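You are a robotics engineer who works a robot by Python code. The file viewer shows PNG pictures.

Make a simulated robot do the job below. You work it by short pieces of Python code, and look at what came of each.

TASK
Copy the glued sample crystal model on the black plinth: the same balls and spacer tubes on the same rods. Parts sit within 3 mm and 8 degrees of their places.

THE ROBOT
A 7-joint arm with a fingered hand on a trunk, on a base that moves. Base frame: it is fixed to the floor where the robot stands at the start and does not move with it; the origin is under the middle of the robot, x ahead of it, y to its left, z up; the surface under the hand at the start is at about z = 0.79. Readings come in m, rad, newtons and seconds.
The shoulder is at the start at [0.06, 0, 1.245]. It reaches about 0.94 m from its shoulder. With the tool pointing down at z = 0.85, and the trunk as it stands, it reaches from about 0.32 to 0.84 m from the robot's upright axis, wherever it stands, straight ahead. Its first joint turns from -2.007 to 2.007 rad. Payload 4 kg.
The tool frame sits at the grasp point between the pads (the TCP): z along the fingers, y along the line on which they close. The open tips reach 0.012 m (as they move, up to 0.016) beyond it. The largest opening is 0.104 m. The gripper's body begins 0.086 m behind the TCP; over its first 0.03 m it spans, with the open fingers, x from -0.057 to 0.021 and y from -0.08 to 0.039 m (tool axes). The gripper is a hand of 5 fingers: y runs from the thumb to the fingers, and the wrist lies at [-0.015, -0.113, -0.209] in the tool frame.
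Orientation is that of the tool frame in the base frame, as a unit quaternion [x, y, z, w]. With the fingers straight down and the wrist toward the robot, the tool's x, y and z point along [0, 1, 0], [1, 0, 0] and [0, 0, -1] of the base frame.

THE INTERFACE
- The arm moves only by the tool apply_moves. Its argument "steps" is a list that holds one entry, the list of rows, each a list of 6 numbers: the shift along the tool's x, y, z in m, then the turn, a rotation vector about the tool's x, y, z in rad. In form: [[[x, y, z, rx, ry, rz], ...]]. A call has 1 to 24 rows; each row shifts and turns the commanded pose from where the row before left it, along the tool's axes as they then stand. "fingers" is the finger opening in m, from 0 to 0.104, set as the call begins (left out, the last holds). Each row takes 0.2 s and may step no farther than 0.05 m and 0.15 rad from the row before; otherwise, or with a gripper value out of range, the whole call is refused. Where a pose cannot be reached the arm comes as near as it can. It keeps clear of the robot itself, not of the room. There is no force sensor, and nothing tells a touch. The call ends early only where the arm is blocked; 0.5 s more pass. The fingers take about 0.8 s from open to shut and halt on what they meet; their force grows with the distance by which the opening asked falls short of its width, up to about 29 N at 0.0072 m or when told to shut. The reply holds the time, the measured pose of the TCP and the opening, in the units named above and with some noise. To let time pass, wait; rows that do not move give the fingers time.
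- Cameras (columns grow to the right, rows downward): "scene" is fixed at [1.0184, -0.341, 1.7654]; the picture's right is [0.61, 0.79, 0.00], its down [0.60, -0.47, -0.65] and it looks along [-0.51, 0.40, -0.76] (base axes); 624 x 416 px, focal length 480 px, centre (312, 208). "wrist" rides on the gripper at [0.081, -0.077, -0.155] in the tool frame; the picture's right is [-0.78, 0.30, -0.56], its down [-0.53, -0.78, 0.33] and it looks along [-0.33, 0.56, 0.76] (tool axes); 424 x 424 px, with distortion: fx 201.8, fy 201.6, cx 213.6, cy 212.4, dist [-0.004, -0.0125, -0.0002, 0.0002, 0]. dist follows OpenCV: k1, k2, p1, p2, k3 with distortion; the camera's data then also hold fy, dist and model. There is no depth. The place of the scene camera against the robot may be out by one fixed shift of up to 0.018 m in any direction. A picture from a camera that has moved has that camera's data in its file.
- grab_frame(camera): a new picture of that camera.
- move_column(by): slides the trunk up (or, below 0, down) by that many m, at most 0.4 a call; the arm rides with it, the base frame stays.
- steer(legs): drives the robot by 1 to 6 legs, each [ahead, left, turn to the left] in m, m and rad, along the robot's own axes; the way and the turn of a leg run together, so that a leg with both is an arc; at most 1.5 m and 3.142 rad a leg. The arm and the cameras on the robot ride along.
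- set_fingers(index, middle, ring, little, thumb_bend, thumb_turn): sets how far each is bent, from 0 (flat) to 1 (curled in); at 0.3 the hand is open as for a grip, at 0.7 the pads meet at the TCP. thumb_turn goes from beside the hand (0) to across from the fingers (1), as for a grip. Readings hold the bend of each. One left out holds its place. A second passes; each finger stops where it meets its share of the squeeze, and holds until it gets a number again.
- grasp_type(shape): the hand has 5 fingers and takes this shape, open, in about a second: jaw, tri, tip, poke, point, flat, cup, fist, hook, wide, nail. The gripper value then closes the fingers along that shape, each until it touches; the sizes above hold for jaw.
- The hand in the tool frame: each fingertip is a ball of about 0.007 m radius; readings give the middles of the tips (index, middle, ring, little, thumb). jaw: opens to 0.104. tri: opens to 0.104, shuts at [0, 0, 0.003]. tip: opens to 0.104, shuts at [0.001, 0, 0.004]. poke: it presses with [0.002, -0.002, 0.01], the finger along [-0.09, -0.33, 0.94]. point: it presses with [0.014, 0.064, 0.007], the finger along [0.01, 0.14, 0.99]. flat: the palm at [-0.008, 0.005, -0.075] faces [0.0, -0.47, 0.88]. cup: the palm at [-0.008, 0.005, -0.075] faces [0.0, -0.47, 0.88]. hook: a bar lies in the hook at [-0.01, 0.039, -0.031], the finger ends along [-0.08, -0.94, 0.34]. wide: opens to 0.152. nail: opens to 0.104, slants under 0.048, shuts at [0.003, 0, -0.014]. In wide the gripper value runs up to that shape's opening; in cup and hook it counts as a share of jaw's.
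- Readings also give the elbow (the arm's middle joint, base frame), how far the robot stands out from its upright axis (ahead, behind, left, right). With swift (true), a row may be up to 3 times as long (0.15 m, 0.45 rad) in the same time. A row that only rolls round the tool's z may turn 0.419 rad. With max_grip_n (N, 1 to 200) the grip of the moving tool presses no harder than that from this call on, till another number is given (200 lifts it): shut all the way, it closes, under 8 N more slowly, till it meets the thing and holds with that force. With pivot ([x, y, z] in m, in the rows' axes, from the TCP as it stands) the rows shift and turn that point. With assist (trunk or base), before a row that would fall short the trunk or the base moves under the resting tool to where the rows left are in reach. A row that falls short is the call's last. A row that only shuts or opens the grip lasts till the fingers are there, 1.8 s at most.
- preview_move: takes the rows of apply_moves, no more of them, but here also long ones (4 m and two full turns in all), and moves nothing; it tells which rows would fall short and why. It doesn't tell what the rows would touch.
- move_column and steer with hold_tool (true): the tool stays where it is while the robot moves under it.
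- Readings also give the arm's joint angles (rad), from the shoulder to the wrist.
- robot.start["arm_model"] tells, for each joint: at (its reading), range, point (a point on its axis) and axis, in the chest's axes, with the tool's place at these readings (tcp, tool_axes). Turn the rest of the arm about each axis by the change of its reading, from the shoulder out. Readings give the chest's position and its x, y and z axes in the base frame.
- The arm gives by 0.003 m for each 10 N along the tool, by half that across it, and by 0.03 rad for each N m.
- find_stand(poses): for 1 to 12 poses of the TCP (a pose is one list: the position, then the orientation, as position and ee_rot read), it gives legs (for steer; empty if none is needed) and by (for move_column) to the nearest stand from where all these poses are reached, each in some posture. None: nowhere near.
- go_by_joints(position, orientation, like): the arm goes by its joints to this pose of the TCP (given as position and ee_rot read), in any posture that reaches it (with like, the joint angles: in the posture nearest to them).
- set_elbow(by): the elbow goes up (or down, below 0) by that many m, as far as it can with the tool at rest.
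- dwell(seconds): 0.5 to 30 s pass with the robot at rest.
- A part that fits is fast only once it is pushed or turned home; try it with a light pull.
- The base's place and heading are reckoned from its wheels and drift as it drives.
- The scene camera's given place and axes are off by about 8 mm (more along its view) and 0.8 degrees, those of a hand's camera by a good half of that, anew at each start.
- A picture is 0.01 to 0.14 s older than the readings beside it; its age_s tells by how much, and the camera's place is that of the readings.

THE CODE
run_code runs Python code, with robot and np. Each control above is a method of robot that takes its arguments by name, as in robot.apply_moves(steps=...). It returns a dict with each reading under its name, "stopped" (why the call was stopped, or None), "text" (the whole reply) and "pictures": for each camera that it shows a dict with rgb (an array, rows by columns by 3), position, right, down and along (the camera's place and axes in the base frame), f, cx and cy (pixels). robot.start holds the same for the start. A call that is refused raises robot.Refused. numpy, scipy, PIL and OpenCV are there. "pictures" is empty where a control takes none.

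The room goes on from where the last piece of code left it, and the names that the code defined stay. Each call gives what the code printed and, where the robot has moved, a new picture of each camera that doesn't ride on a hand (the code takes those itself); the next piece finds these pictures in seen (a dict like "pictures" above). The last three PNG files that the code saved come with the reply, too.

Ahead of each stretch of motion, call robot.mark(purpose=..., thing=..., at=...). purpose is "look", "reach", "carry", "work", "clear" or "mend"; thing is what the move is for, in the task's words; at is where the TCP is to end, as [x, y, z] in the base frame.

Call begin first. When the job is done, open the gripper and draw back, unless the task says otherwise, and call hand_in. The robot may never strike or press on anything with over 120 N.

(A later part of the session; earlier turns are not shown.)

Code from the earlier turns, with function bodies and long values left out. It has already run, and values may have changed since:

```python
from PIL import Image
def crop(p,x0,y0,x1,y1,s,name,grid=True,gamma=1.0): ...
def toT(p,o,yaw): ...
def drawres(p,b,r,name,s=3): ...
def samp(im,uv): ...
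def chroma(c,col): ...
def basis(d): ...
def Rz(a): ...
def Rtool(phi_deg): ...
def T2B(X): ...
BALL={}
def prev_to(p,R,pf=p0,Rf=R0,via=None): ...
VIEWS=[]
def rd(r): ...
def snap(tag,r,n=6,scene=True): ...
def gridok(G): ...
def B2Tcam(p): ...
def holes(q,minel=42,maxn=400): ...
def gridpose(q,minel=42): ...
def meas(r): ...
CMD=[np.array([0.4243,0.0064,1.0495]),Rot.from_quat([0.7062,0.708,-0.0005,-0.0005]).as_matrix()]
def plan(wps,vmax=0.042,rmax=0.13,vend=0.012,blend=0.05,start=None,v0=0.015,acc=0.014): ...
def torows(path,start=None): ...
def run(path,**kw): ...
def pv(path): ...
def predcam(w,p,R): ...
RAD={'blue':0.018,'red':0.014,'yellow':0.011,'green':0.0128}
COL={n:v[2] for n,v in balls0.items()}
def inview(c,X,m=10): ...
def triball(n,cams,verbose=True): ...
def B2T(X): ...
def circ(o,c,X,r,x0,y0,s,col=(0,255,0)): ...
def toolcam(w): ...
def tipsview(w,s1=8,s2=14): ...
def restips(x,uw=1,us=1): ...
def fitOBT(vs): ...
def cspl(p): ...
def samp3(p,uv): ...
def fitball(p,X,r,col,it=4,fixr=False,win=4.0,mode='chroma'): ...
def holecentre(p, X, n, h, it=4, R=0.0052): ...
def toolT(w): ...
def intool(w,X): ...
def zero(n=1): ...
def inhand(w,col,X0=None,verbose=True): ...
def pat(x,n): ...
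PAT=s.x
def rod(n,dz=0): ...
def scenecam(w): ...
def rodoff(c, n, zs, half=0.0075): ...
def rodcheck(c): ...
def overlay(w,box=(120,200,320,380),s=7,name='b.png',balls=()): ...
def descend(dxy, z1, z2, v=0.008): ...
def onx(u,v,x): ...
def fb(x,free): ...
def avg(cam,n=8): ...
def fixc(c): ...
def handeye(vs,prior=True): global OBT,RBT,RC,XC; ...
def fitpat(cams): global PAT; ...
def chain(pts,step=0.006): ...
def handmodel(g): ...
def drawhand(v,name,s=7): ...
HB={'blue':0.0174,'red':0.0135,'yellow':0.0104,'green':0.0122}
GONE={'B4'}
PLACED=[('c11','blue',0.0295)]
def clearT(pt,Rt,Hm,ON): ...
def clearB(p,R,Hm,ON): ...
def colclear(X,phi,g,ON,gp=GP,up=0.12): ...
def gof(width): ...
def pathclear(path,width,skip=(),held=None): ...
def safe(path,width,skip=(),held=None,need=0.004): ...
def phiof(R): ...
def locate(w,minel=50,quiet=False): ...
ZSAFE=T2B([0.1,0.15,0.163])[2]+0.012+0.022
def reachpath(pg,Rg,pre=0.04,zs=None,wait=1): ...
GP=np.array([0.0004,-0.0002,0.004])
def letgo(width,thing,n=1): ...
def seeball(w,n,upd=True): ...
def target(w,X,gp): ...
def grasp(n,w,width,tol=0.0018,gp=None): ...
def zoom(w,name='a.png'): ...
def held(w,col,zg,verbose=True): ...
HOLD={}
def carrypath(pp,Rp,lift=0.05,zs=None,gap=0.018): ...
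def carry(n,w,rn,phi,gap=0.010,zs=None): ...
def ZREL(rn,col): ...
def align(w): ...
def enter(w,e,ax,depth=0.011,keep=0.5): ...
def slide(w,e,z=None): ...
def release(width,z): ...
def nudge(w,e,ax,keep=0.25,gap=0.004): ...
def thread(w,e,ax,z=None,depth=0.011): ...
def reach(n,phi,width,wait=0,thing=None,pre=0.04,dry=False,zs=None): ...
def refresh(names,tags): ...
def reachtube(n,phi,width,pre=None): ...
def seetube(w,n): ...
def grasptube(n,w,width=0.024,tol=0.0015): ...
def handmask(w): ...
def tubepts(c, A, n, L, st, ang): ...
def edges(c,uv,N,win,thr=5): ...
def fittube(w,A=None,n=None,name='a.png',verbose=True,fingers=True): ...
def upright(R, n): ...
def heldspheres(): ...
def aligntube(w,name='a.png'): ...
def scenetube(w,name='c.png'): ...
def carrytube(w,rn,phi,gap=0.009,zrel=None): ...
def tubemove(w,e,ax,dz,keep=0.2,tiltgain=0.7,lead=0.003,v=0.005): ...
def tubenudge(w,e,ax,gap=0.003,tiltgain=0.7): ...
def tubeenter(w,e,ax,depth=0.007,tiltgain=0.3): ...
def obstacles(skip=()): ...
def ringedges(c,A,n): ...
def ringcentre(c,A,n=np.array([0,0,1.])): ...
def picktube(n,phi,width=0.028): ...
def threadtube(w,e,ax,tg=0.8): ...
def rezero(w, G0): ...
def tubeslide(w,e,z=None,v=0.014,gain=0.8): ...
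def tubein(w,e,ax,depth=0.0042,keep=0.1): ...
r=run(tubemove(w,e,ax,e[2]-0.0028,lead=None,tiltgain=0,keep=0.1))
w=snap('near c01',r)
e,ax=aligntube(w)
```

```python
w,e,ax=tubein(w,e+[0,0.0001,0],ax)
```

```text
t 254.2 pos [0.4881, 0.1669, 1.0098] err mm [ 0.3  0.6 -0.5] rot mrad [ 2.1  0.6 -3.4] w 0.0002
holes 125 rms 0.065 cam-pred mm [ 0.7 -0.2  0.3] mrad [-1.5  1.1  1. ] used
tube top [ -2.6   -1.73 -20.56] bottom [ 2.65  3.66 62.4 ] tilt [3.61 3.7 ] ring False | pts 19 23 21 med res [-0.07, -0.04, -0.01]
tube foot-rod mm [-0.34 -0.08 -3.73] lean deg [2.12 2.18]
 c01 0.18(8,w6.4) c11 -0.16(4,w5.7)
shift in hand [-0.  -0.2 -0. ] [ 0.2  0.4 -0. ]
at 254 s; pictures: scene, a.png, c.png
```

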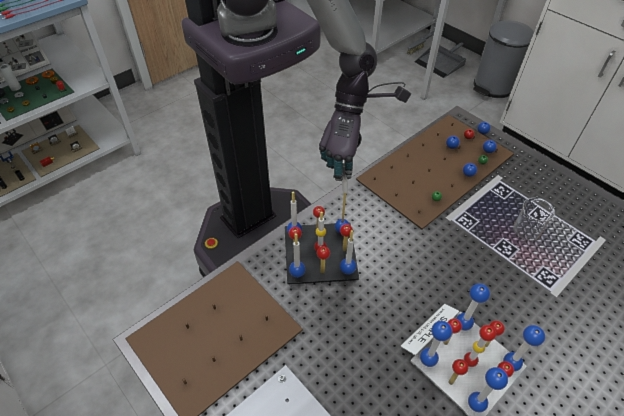

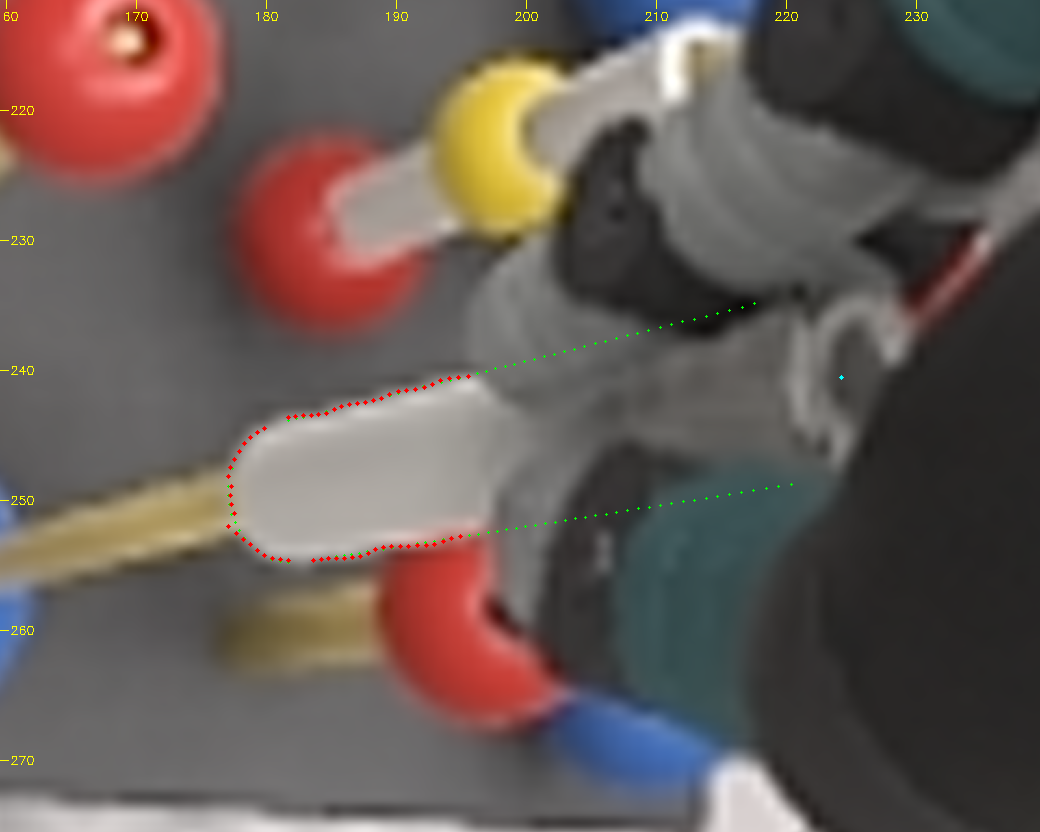

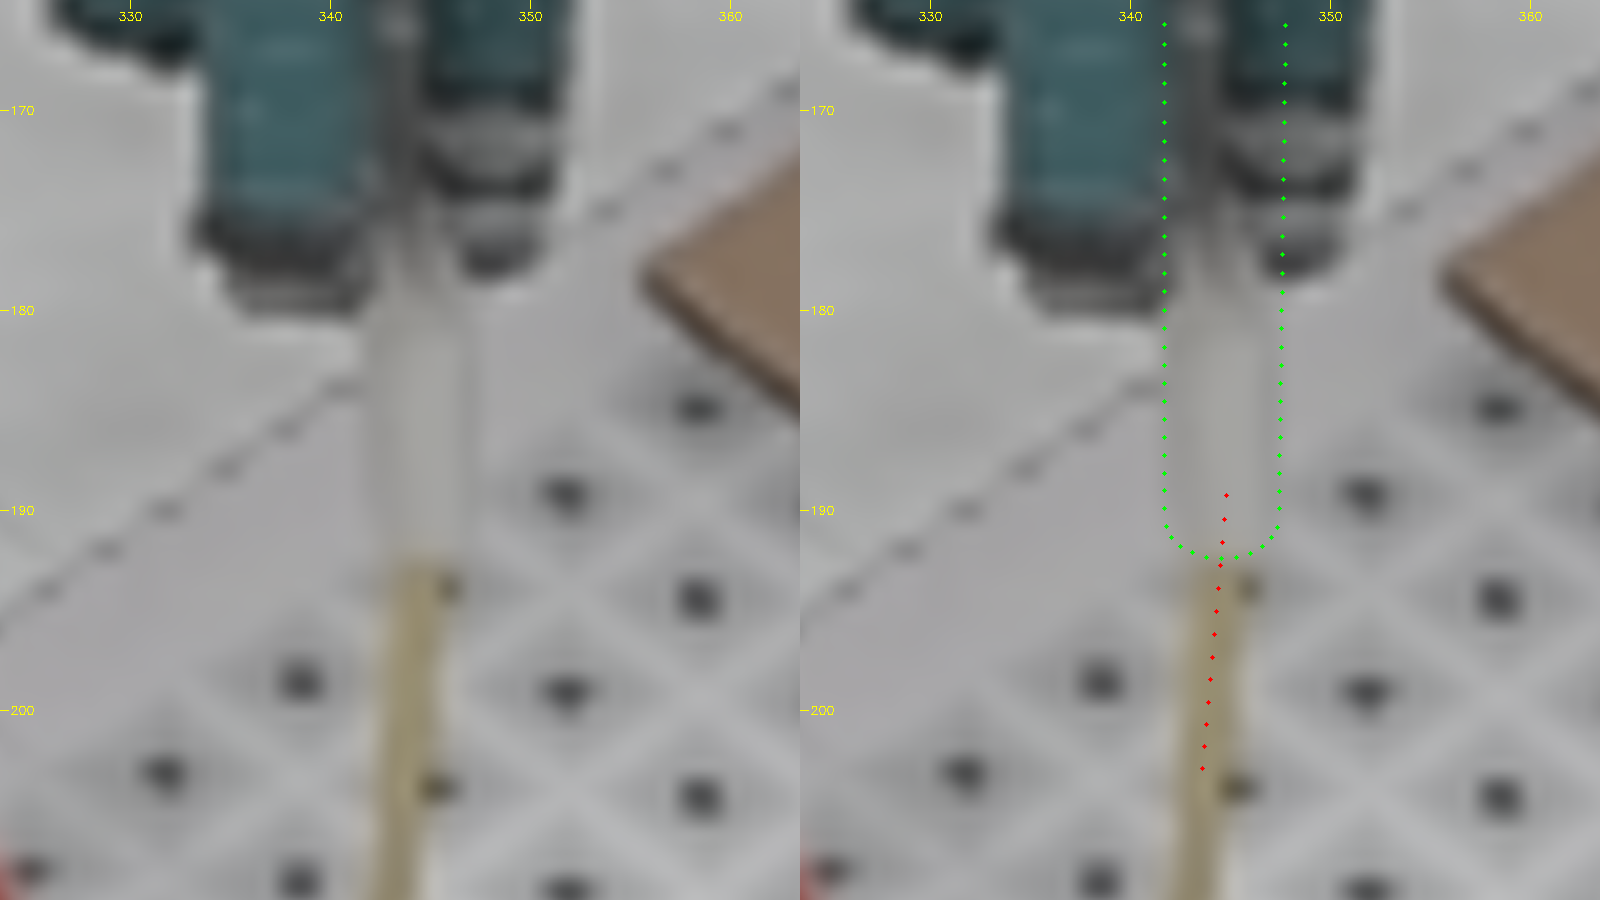

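```python
w=tubeslide(w,e,gain=0.7)
print({k:(v*1000).round(1).tolist() for k,v in BALL.items() if k not in GONE})
```

```text
grip off axis [-2.4 -2.5  0. ]
clear (np.float64(0.015030408310812919), 'e1red', 9)
t 256.5 pos [0.4912, 0.1691, 0.9014] err mm [1.7 1.1 0.9] rot mrad [ 2.2  0.6 -0.9] w 0.0002
tube top [ -2.17  -1.96 -20.39] bottom [ 2.64  2.21 62.66] tilt [3.31 2.87] ring False | pts 20 23 18 med res [0.05, 0.1, -0.07]
tube foot-rod mm [   1.28    3.69 -112.77] lean deg [1.5  2.85]
 c11 -0.20(3,w5.9)
foot z 0.0502
{'B5': [180.0, 635.5, 27.2], 'B6': [79.7, 691.4, 27.2], 'B7': [161.2, 757.9, 27.2], 'B8': [97.4, 824.8, 19.2], 'R5': [86.4, 762.8, 22.6], 'G1': [178.6, 494.1, 21.2], 'G2': [179.9, 702.4, 21.2]}
at 257 s; pictures: scene, a.png, b.png
```

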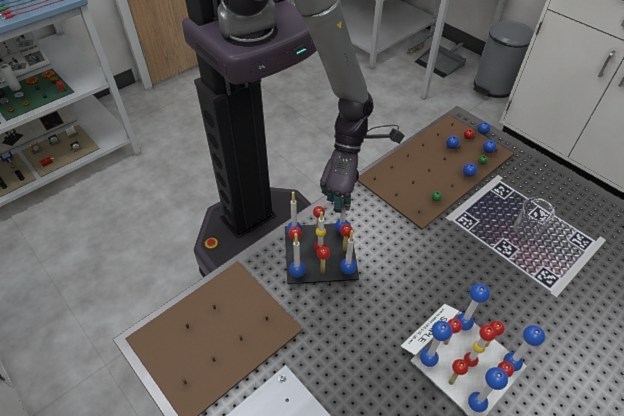

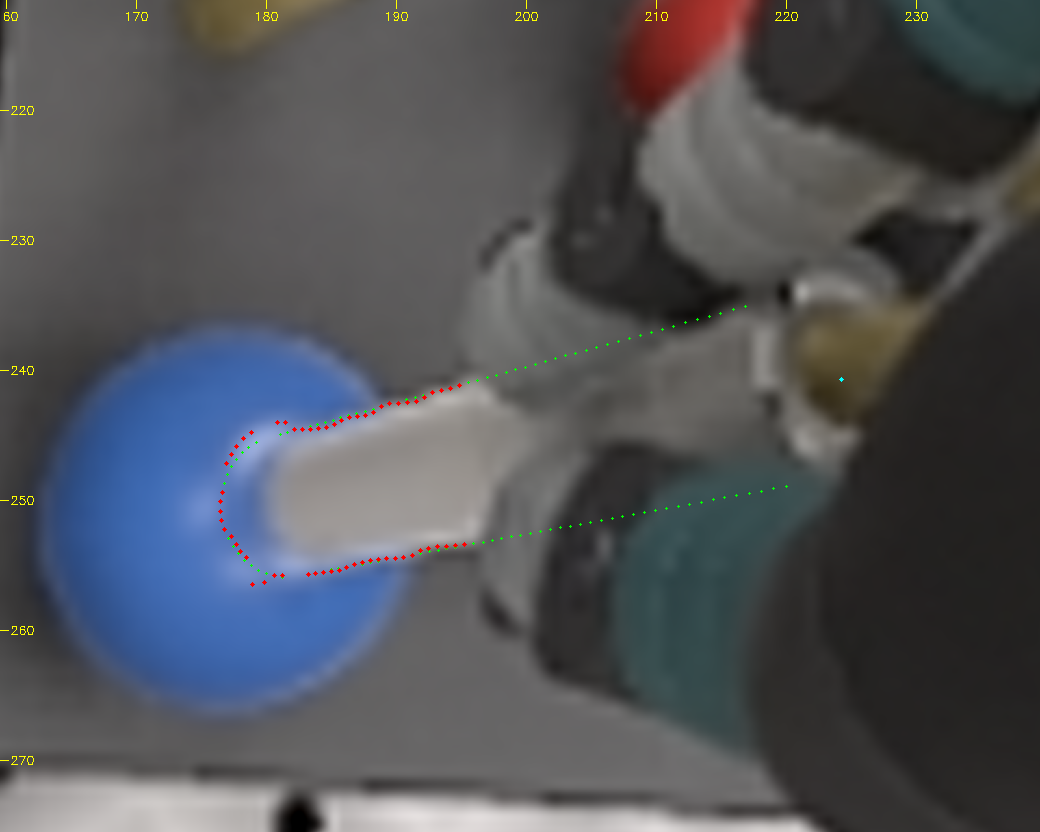

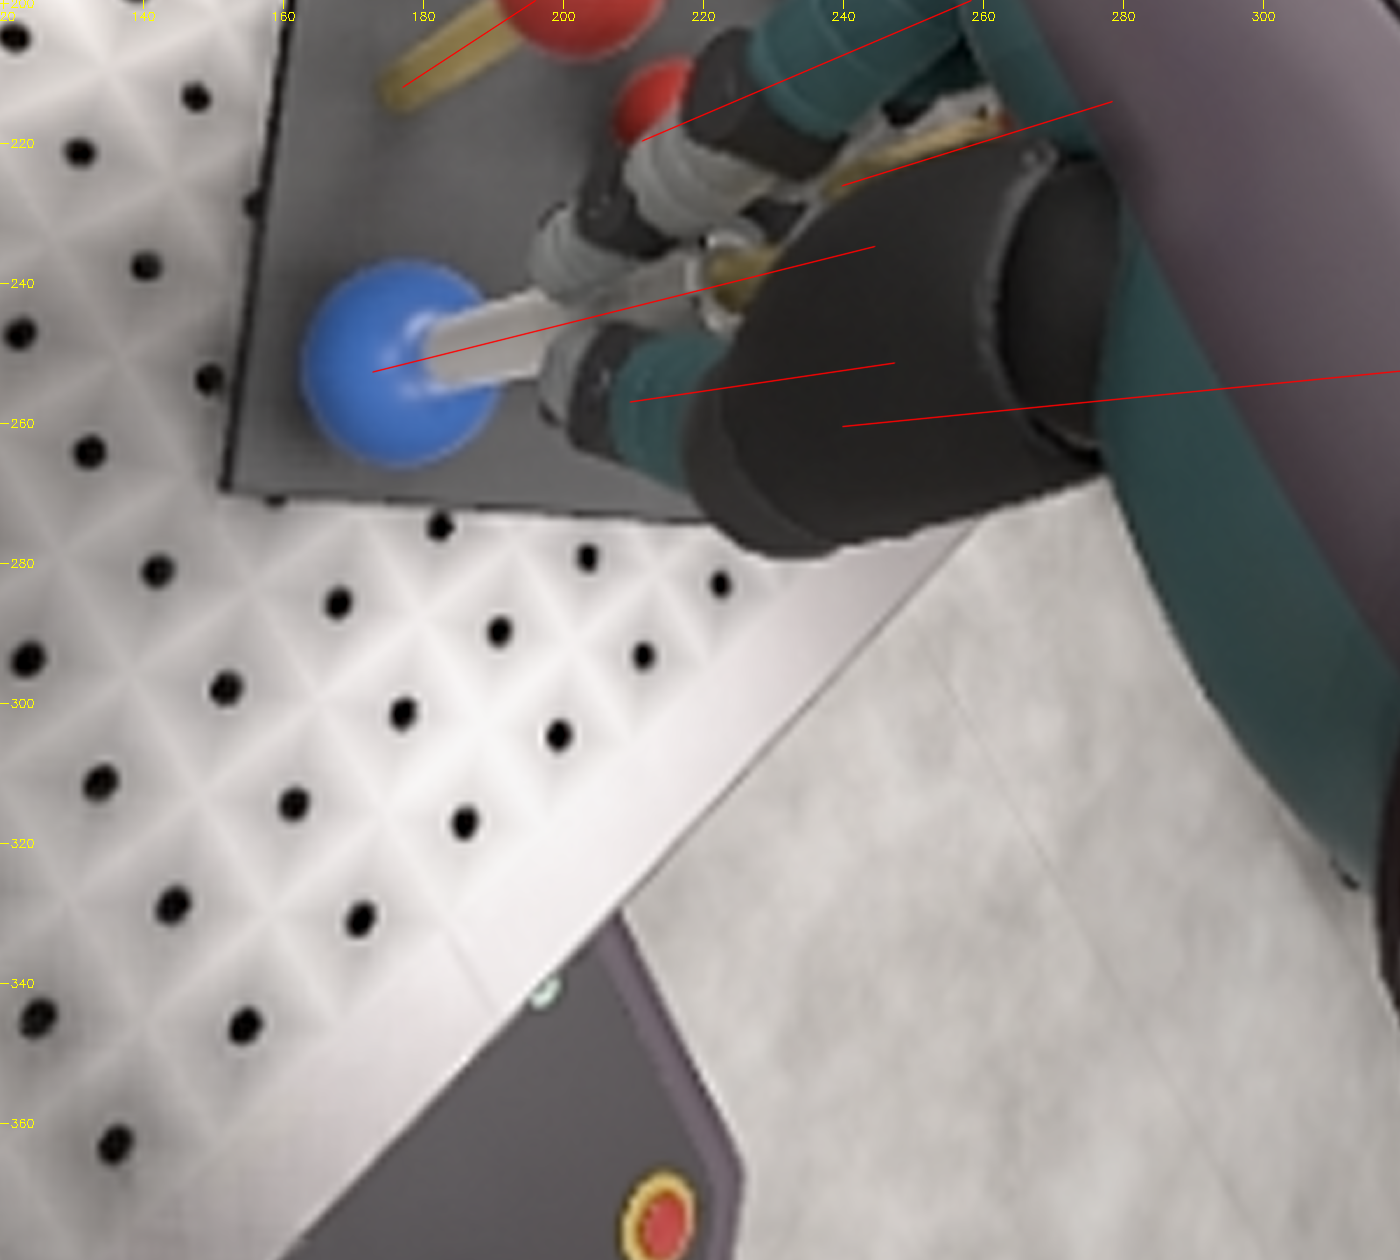

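```python
def reachable(p,R):
    return robot.preview_move(steps=[torows([(np.r_[CMD[0][:2],1.0],CMD[1]),(np.r_[p[:2],1.0],R),(p,R)])])['text'].startswith('every row is in reach')
order=['B5','B6','R5','B7','B8']
for i,n in enumerate(order):
    ON=obstacles(order[:i+1]); s=n+': '
    for phi in range(-50,41,10):
        R=Rtool(phi); p=T2B(BALL[n])-R@GP; c=colclear(BALL[n],phi,gof(0.05 if n[0]=='B' else 0.04),ON)
        s+=' %d:%.0f%s%s'%(phi,c[0]*1000,c[1][:2],'' if reachable(p,R) else '(X)')
    print(s)
P0=list(PLACED)
PLACED.extend([('c01','long',(0.0475,0.131))]+[(c,'blue',0.149) for c in('c00','c01','c10','c11')]+[('mid','red',0.149)])
for rn in ['c10','c00','mid','c11','c01']:
    col='red' if rn=='mid' else 'blue'; ON=obstacles([rn,rn+col,rn+'long',rn+'short']); s=rn+': '; X=np.r_[pat(PAT,rn),0.150]
    for phi in range(-60,31,10):
        R=Rtool(phi); p=T2B(X)-R@GP; c=colclear(X,phi,gof(0.05 if col=='blue' else 0.04),ON)
        s+=' %d:%.0f%s'%(phi,c[0]*1000,'' if reachable(p,R) else '(X)')
    print(s)
PLACED[:]=P0
print(B2T([0.5,0.1,ZSAFE]))
```

```text
B5:  -50:24G2 -40:24pi -30:24pi -20:24pi -10:23pi 0:23pi 10:23pi 20:23pi 30:23pi 40:23pi
B6:  -50:15pi -40:18pi -30:21pi -20:17pi -10:14pi 0:10pi 10:8pi 20:6pi 30:6pi 40:8pi
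R5:  -50:16pi -40:18B7 -30:13B7 -20:10B7 -10:9B7 0:9pi 10:7pi 20:5pi 30:5pi 40:5pi
B7:  -50:0G2(X) -40:4G2 -30:9G2 -20:14G2 -10:17pi 0:13pi 10:10pi 20:7pi 30:6pi 40:6pi
B8:  -50:4ma(X) -40:3ma(X) -30:4ma(X) -20:4ma -10:3ma 0:4ma 10:7ma 20:5ma 30:3ma 40:3ma
c10:  -60:28 -50:32 -40:37 -30:43 -20:46 -10:48 0:50 10:49 20:46 30:45
c00:  -60:45 -50:44 -40:37 -30:30 -20:24 -10:21 0:19 10:21 20:20 30:20
mid:  -60:20 -50:22 -40:27 -30:28 -20:24 -10:21 0:20 10:22 20:20 30:20
c11:  -60:45 -50:46 -40:45 -30:41 -20:36 -10:32 0:28 10:26 20:26 30:28
c01:  -60:20 -50:23 -40:28 -30:35 -20:39 -10:38 0:39 10:42 20:43 30:45
[0.09229799 0.1602893  0.19700343]
at 257 s; pictures: scene
```

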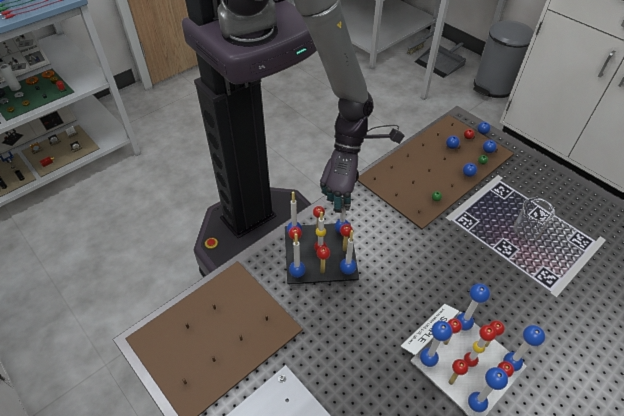

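```python
r=release(0.028,(0.0475,0.131))
HOLD.clear()
def ZREL(rn,col): return 0.151
# open wider only once the fingers are rising: first rows keep the narrow opening clear of the rod
w=reach('B5',-40,0.05); crop(w['scene'],270,170,400,300,7,'d.png')
w,Xh,nh=grasp('B5',w,0.046)
```

```text
t 257.9 pos [0.4897, 0.1674, 0.9012] err mm [ 0.2 -0.6  0.7] rot mrad [-0.3  1.9 -0.8] w 0.0278
own part (np.float64(0.011441715056395983), 'e1red', 0)
rows 17 clear 11.4 mm e1red row 0; every row is in reach
t 261.9 pos [0.5599, 0.5804, 0.8591] err mm [ 5.2  0.8 -0.3] rot mrad [ 2.7 -1.  -1.7] w 0.0481
B5 seen [181.4 635.7  27.2] was [180.  635.5  27.2] reff 18.53 n 79 | with scene [181.1 635.8  27.6] miss 0.3
rows 3 clear 23.0 mm pin row 2; every row is in reach
t 262.9 pos [0.5577, 0.5795, 0.8186] err mm [ 3.2 -0.1 -0.8] rot mrad [ 2.7 -1.  -1.7] w 0.0461
B5 seen [180.2 634.2  27.2] was [180.  635.5  27.2] reff 18.27 n 67 | with scene [180.6 635.1  28.2] miss 0.4
off centre mm [-2.7 -1.3 -0.8]
t 263.5 pos [0.5544, 0.5804, 0.8212] err mm [2.6 2.  1. ] rot mrad [ 2.7 -1.  -1.7] w 0.0461
B5 seen [180.6 635.5  27.2] was [180.  635.5  27.2] reff 18.48 n 87 | with scene [180.7 635.8  27.6] miss 0.1
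off centre mm [-0.   1.2  1.8]
in hand [0.82 0.54 4.93] uv [207.19 242.56] n 88 mad 0.13 tilt deg [-0.4  0.3] hole r 3.5 0.21
t 265.1 pos [0.5544, 0.5803, 0.821] err mm [2.6 1.9 0.8] rot mrad [ 2.7 -1.  -1.7] w 0.0287
[[0.009, 0.0211, 0.0037], [-0.0088, 0.0199, 0.0041], [0.0003, -0.024, 0.0028]]
in hand [ 0.76 -0.8   5.67] uv [206.42 243.89] n 71 mad 0.12 tilt deg [-0.3  0.7] hole r 3.4 0.21
at 265 s; pictures: scene, d.png
```

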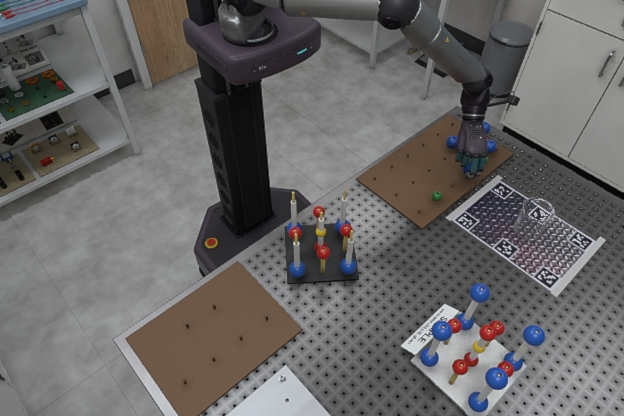

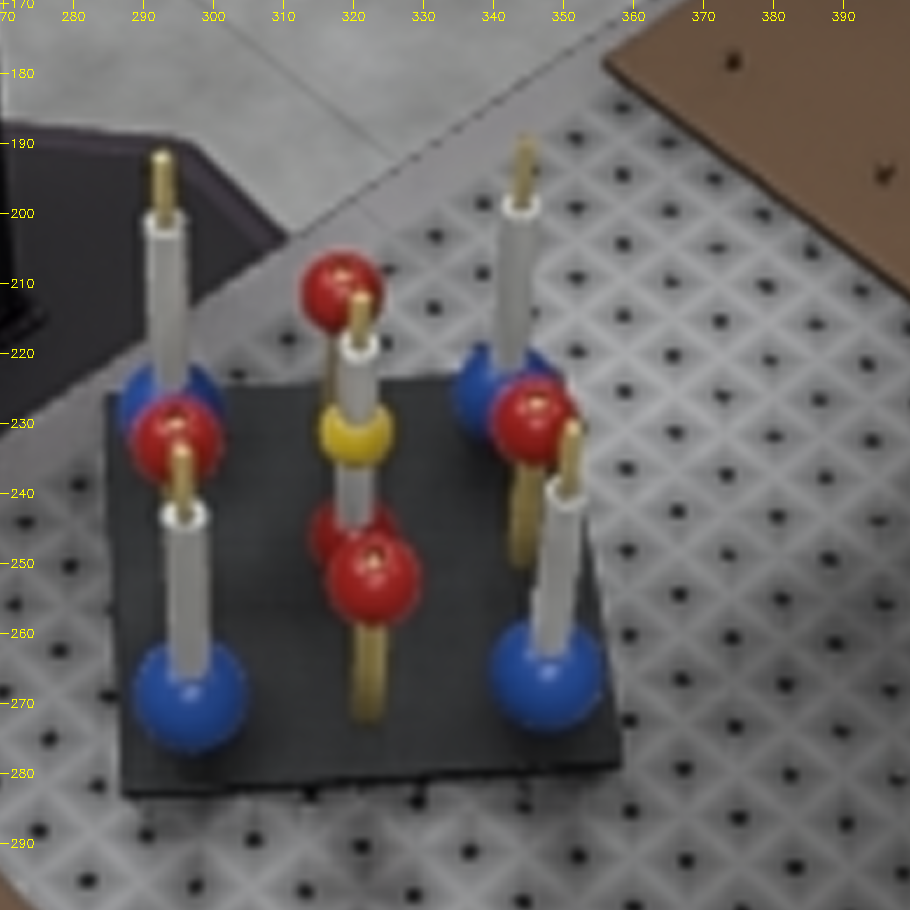

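```python
w,(e,ax)=carry('B5',w,'c00',-45,gap=0.008)
```

```text
held [ 0.79 -0.83  5.6 ] depth votes [ 0.  -0.  -0.3] uv [206.42 243.89] n 71 tilt [-0.3  0.7]
rows 17 clear 2.4 mm pin row 0; every row is in reach
Traceback (most recent call last):
  File "code89", line 1, in <module>
    w,(e,ax)=carry('B5',w,'c00',-45,gap=0.008)
             ~~~~~^^^^^^^^^^^^^^^^^^^^^^^^^^^^
  File "code31", line 20, in carry
    safe(path[1:],w['r']['width'],skip=[n],held=np.r_[Xh,RAD[col]],need=0.003)
    ~~~~^^^^^^^^^^^^^^^^^^^^^^^^^^^^^^^^^^^^^^^^^^^^^^^^^^^^^^^^^^^^^^^^^^^^^^
  File "code29", line 16, in safe
    assert c[0]>need and t.startswith('every row is in reach'),'unsafe'
           ^^^^^^^^^^^^^^^^^^^^^^^^^^^^^^^^^^^^^^^^^^^^^^^^^^^
AssertionError: unsafe
at 265 s; pictures: scene
```

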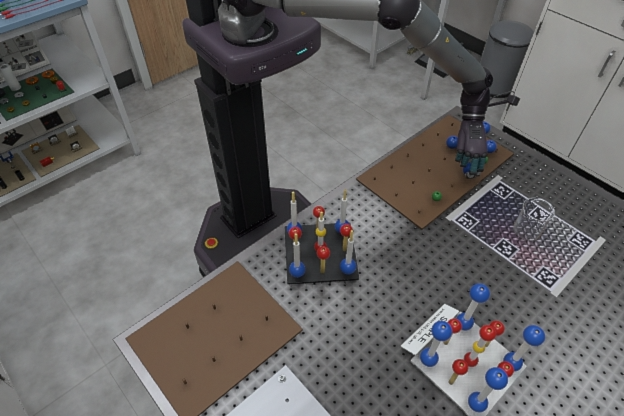

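```python
def carry(n,w,rn,phi,gap=0.008,zs=None):
    col=COL[n]; zg=intool(w,BALL[n])[2]; Xh,nh=held(w,col,zg); HOLD.update(n=n,col=col,zg=zg,rn=rn)
    Rp=Rtool(phi); pp=T2B(rod(rn,HB[col]+gap))-Rp@Xh; path=carrypath(pp,Rp,zs=zs)
    print('first rows',[((p-CMD[0])*1000).round(1).tolist() for p,_ in path[:3]])
    assert np.linalg.norm((path[1][0]-CMD[0])[:2])<0.0005
    safe(path,w['r']['width'],skip=[n],need=0.002)          # the hand alone, all the way
    keep=[CMD[0].copy(),CMD[1].copy()]; CMD[0],CMD[1]=path[1]
    c=pathclear(path[2:],w['r']['width'],[n],np.r_[Xh,RAD[col]]); CMD[0],CMD[1]=keep; print('with ball, once off its peg',c); assert c[0]>0.004
    robot.mark(purpose='carry',thing=col+' ball',at=[float(x) for x in T2B(np.r_[pat(PAT,rn),ZREL(rn,col)])-Rp@Xh])
    r=run(path); w=snap('hover '+rn,r); locate(w); return w,align(w)
w,(e,ax)=carry('B5',w,'c00',-45,gap=0.008)
```

```text
held [ 0.79 -0.83  5.6 ] depth votes [ 0.  -0.  -0.3] uv [206.42 243.89] n 71 tilt [-0.3  0.7]
first rows [[0.0, 0.0, 12.6], [0.0, 0.0, 39.2], [-1.9, -7.6, 77.2]]
rows 18 clear 18.0 mm pin row 0; every row is in reach
with ball, once off its peg (np.float64(0.007000000000000054), 'c00', 15)
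t 269.2 pos [0.4245, 0.0681, 0.9822] err mm [ 1.2  0.5 -1. ] rot mrad [-1.8 -0.8  0.5] w 0.0288
holes 63 rms 0.09 cam-pred mm [ 0.3 -0.6  1.1] mrad [2.1 1.2 1.8] used
held [ 2.05 -0.85  5.2 ] depth votes [0.  1.6 0.2] uv [205.63 243.22] n 73 tilt [-0.7  1.2]
ball-rod mm [ 2.48  1.   26.2 ] axis deg [ 0.3 -1.4]
 c00 0.00(3,w6.2) c01 -0.04(5,w5.8) c11 -0.16(4,w5.7) mid -0.10(1,w5.8)
at 269 s; pictures: scene, b.png
```

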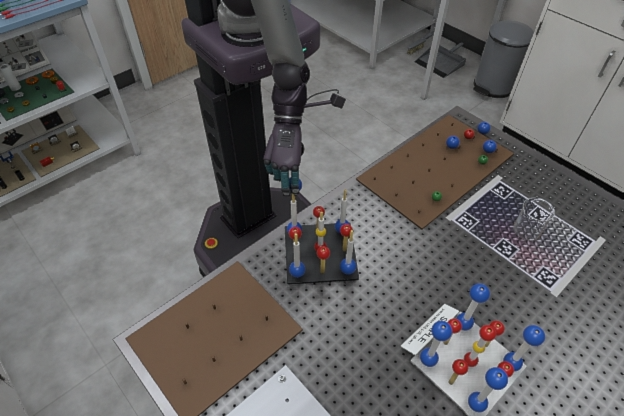

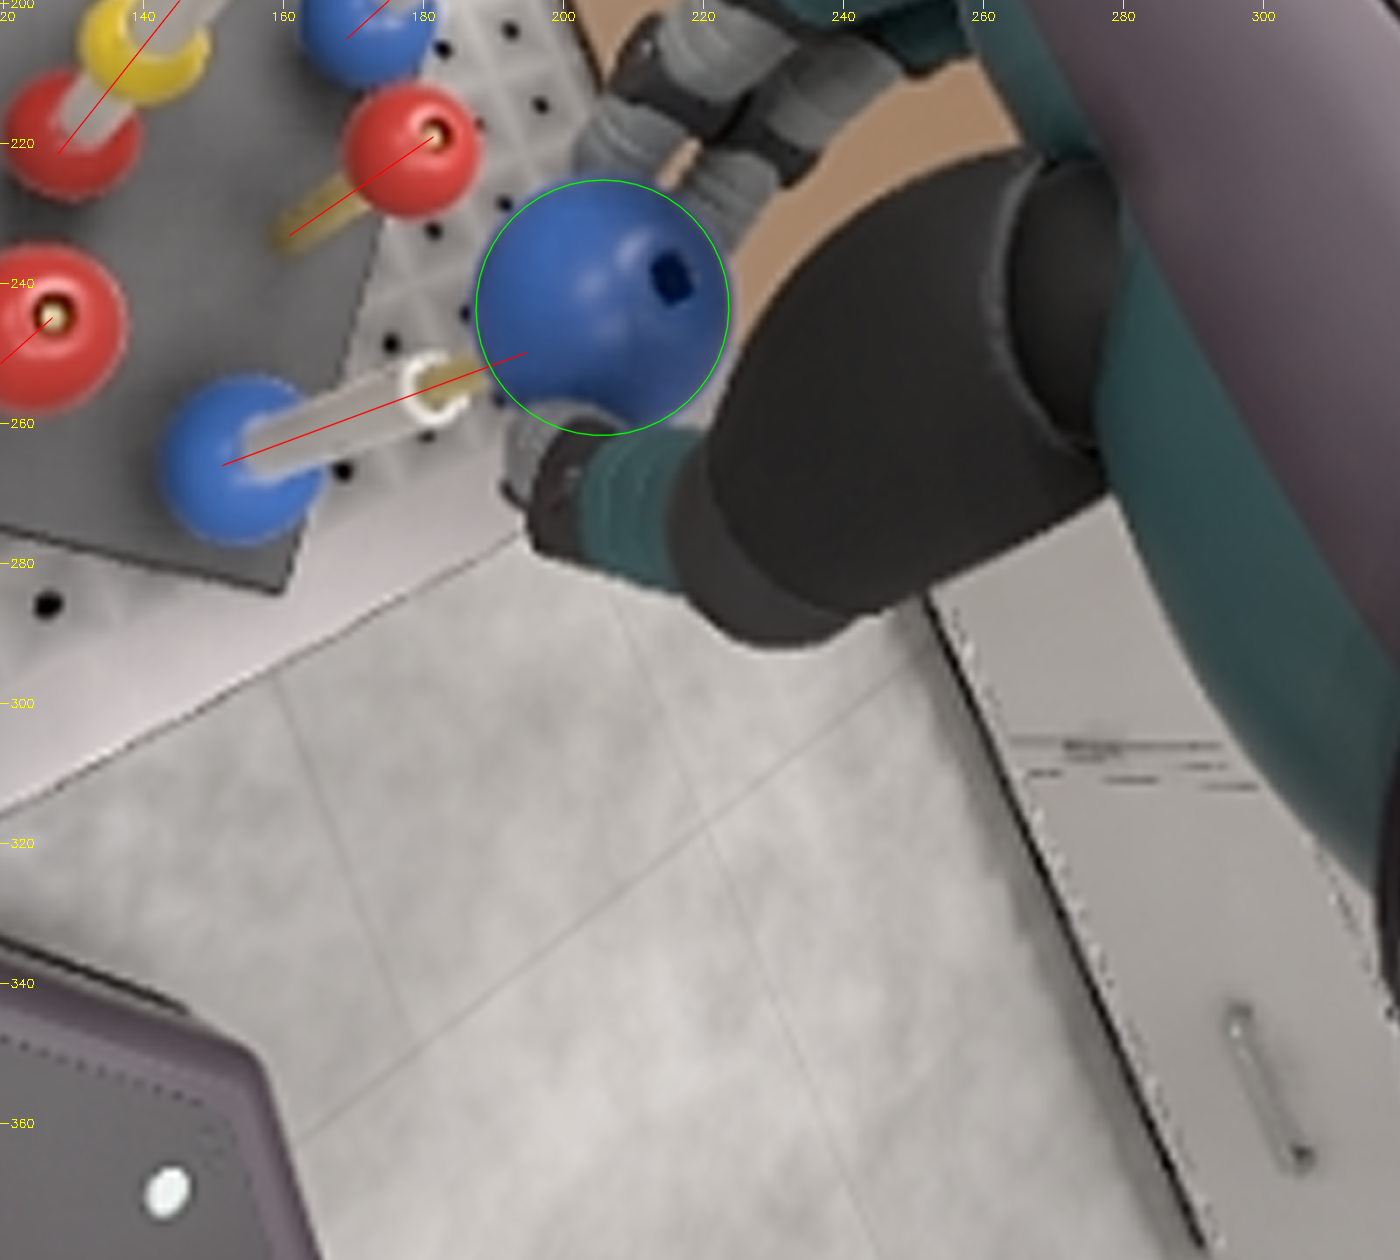

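```python
w,e,ok=thread(w,e,ax,z=0.1505); print(ok)
```

```text
t 269.8 pos [0.4225, 0.0665, 0.9794] err mm [1.2 0.2 0.3] rot mrad [ 0.   0.  -1.4] w 0.0287
holes 63 rms 0.081 cam-pred mm [-0.4  0.4 -0.5] mrad [-0.6 -0.9  1.9] used
held [ 1.77 -1.01  5.32] depth votes [0.  1.4 0.5] uv [205.74 243.52] n 72 tilt [-1.3  0.4]
ball-rod mm [-0.35  0.01 21.99] axis deg [-0.8 -1.2]
 c00 0.02(3,w6.0) c01 -0.07(5,w5.9) c11 -0.17(4,w5.7)
t 271.0 pos [0.4233, 0.0665, 0.9627] err mm [ 1.4  0.3 -1.5] rot mrad [1.8 0.8 0.5] w 0.0287
holes 53 rms 0.095 cam-pred mm [-0.3  0.   1.1] mrad [-2.2  0.6  1.1] used
held [ 1.85 -1.08  5.21] depth votes [0.  1.5 0.2] uv [205.71 243.52] n 73 tilt [-1.9 -0.1]
ball-rod mm [ 0.28 -0.57  7.22] axis deg [-1.5 -1.2]
 c00 0.17(1,w5.7) c01 -0.03(4,w5.8) c11 -0.05(4,w5.7)
shift in hand 0.1 mm, tilt change 0.7, dz -1.5 ENTERED
clear (np.float64(0.021972400882184537), 'c00long', 1)
t 272.0 pos [0.422, 0.0653, 0.9445] err mm [ 0.1 -0.9  0.1] rot mrad [-0.8  1.8  0.5] w 0.0287
held [ 1.71 -1.14  5.34] depth votes [ 0.   1.  -0.1] uv [205.73 243.66] n 73 tilt [-0.7  0.4]
ball-rod [  0.23  -0.53 -12.95] z 0.1501
True
at 272 s; pictures: scene, b.png
```

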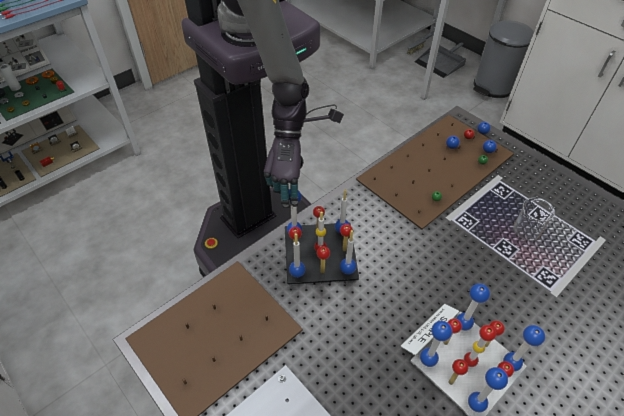

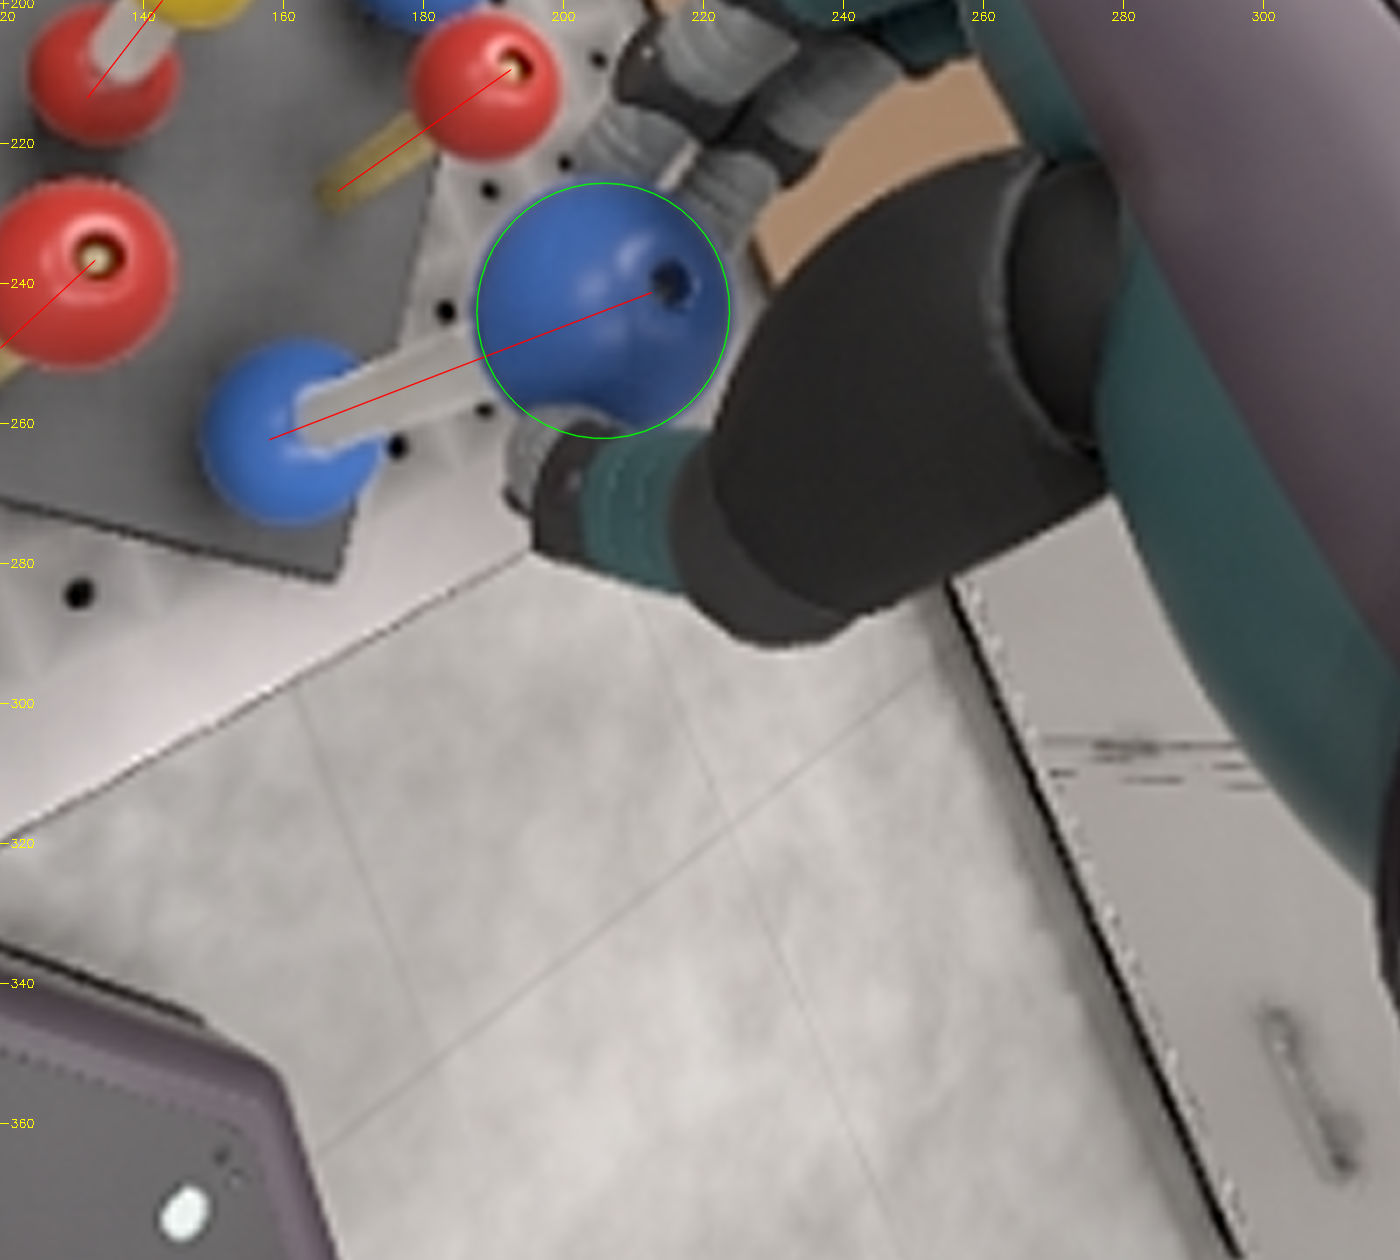

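```python
r=release(0.050,0.149)
w=reach('B6',-30,0.05); crop(w['scene'],270,170,400,300,7,'d.png')
w,Xh,nh=grasp('B6',w,0.046)
Image.fromarray(np.clip(VIEWS[-1]['rgb'],0,255).astype(np.uint8)).resize((848,848),Image.BICUBIC).save('a.png')
```

```text
t 273.6 pos [0.4228, 0.0688, 0.9453] err mm [0.9 2.6 0.9] rot mrad [1.8 0.8 0.5] w 0.0498
own part (np.float64(0.008221208216090837), 'c00blue', 0)
rows 19 clear 22.1 mm c00 row 0; every row is in reach
t 277.8 pos [0.454, 0.6278, 0.8566] err mm [ 3.1 -0.6 -2.8] rot mrad [-0.7 -2.7 -2.7] w 0.0498
B6 seen [ 77.6 692.7  27.2] was [ 79.7 691.4  27.2] reff 18.35 n 79 | with scene [ 78.  693.   27.4] miss 0.4
rows 3 clear 16.7 mm pin row 2; every row is in reach
t 278.8 pos [0.4511, 0.6311, 0.8187] err mm [ 3.3  1.3 -1.5] rot mrad [-0.7 -2.7 -2.7] w 0.0461
B6 seen [ 79.  692.7  27.2] was [ 79.7 691.4  27.2] reff 18.33 n 70 | with scene [ 78.7 692.9  27.6] miss 0.2
off centre mm [-1.7 -0.2 -0.7]
in hand [-1.6  -0.17  3.82] uv [209.44 244.1 ] n 70 mad 0.11 tilt deg [-0.5  0.4] hole r 3.6 0.15
t 280.4 pos [0.4511, 0.631, 0.8188] err mm [ 3.3  1.2 -1.4] rot mrad [-0.7 -2.7 -2.7] w 0.031
[[0.0096, 0.0208, 0.0041], [-0.0088, 0.0219, 0.0042], [-0.0002, -0.0239, 0.0033]]
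in hand [-1.59  0.13  4.1 ] uv [209.38 243.9 ] n 60 mad 0.09 tilt deg [-2.3  1.1] hole r 3.5 0.16
at 280 s; pictures: scene, d.png, a.png
```

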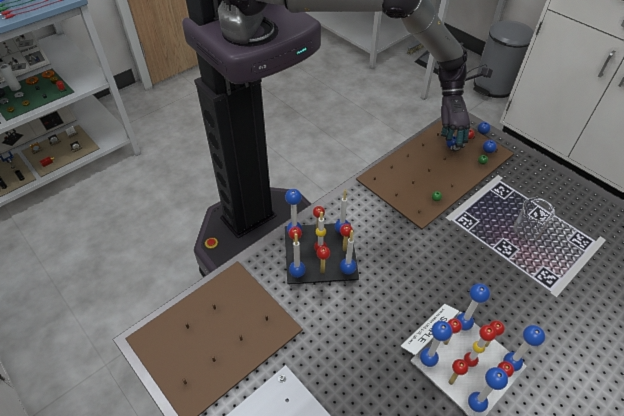

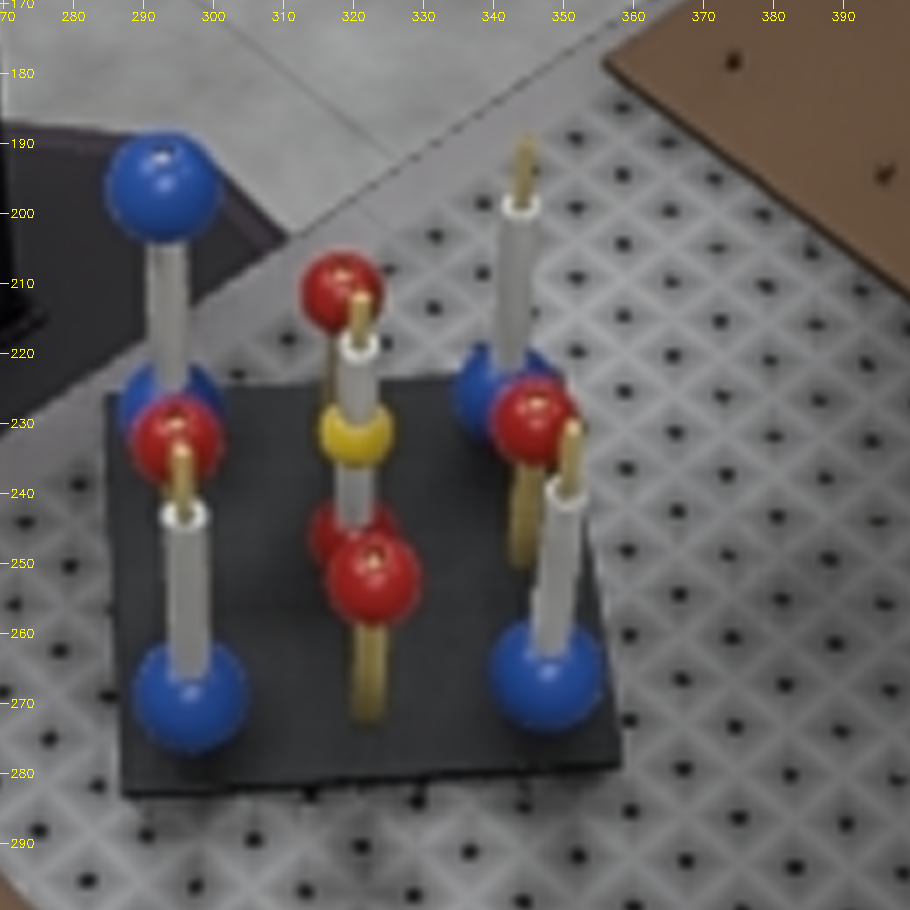

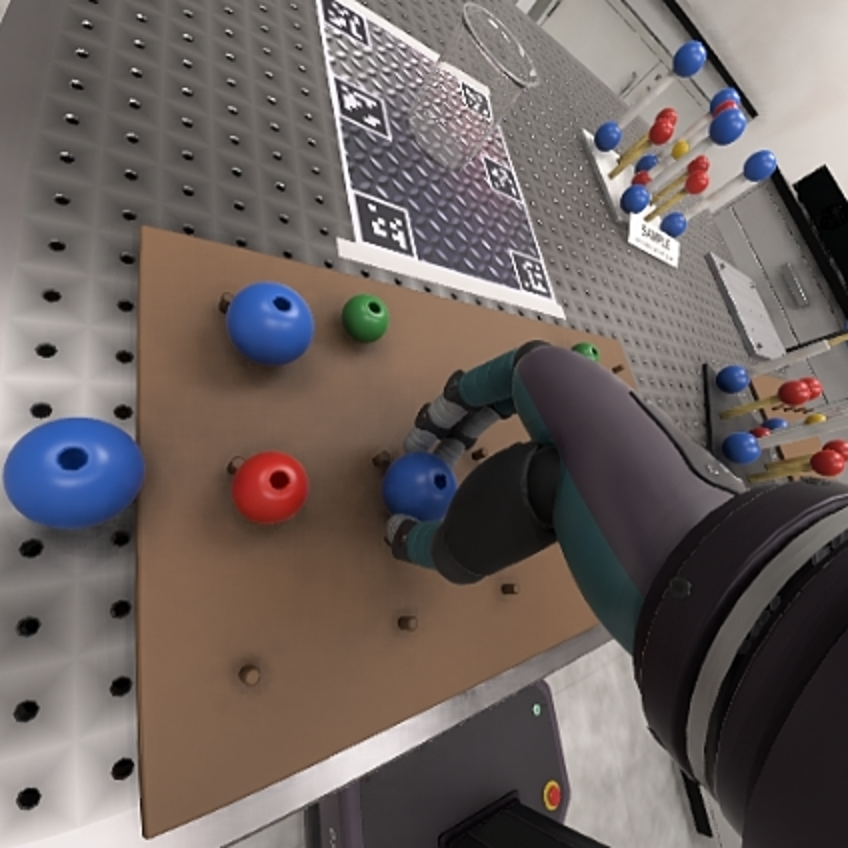

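```python
w,(e,ax)=carry('B6',w,'c10',-35,gap=0.008)
w,e,ok=thread(w,e,ax,z=0.1505); print(ok)
```

```text
held [-1.27 -0.2   3.44] depth votes [ 0.  -0.8 -1.4] uv [209.38 243.9 ] n 60 tilt [-2.3  1.1]
first rows [[0.0, 0.0, 12.1], [0.0, 0.0, 37.4], [0.8, -6.4, 74.3]]
rows 21 clear 14.0 mm pin row 0; every row is in reach
with ball, once off its peg (np.float64(0.006999999999999943), 'c10', 18)
t 285.2 pos [0.526, 0.0017, 0.9801] err mm [ 1.9 -1.3 -1. ] rot mrad [-2.6 -3.6  0.5] w 0.0309
holes 93 rms 0.064 cam-pred mm [-0.6 -0.  -1.3] mrad [ 1.4 -0.2 -0.4] used
held [-0.59 -0.51  3.46] depth votes [ 0.  -0.   0.2] uv [208.73 243.84] n 65 tilt [-4.   0.1]
ball-rod mm [ 1.44 -0.57 23.56] axis deg [-2.7 -3.1]
 c11 -0.19(4,w5.7) c10 -0.19(3,w5.9)
t 286.5 pos [0.5232, 0.0026, 0.9771] err mm [ 0.6  0.  -2.4] rot mrad [-3.5 -1.8 -2.2] w 0.0309
holes 93 rms 0.074 cam-pred mm [-0.8 -0.9  0.1] mrad [ 2.  -2.6  1.2] used
held [-0.6  -0.49  3.46] depth votes [ 0.  -0.1  0.1] uv [208.75 243.84] n 65 tilt [-3.9  0. ]
ball-rod mm [-0.88 -0.25 21.86] axis deg [-2.8 -3. ]
 c11 -0.27(4,w5.7) c10 -0.26(3,w5.9)
t 287.9 pos [0.5225, 0.0017, 0.9633] err mm [-0.7 -0.6 -0.6] rot mrad [-3.5 -1.8 -2.2] w 0.0309
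holes 88 rms 0.064 cam-pred mm [ 0.5 -0.2 -0.4] mrad [ 1.3 -2.8  1.8] used
held [-0.61 -0.52  3.48] depth votes [ 0.  -0.1  0.1] uv [208.73 243.87] n 64 tilt [-4.   0.1]
ball-rod mm [-0.26 -0.48  7.63] axis deg [-2.7 -3.1]
 c11 -0.14(4,w5.7) c10 0.08(1,w5.7) mid -0.14(1,w5.5)
shift in hand 0.0 mm, tilt change 0.1, dz -0.6 ENTERED
clear (np.float64(0.022871488080316242), 'c10long', 1)
t 288.7 pos [0.525, 0.0016, 0.9425] err mm [ 1.8 -0.7 -1.3] rot mrad [-4.4 -4.5 -2.2] w 0.0309
held [-0.61 -0.54  3.58] depth votes [ 0.  -0.5  0. ] uv [208.67 243.91] n 61 tilt [-3.   0.1]
ball-rod [  0.23  -0.34 -12.35] z 0.1507
True
at 289 s; pictures: scene, b.png
```

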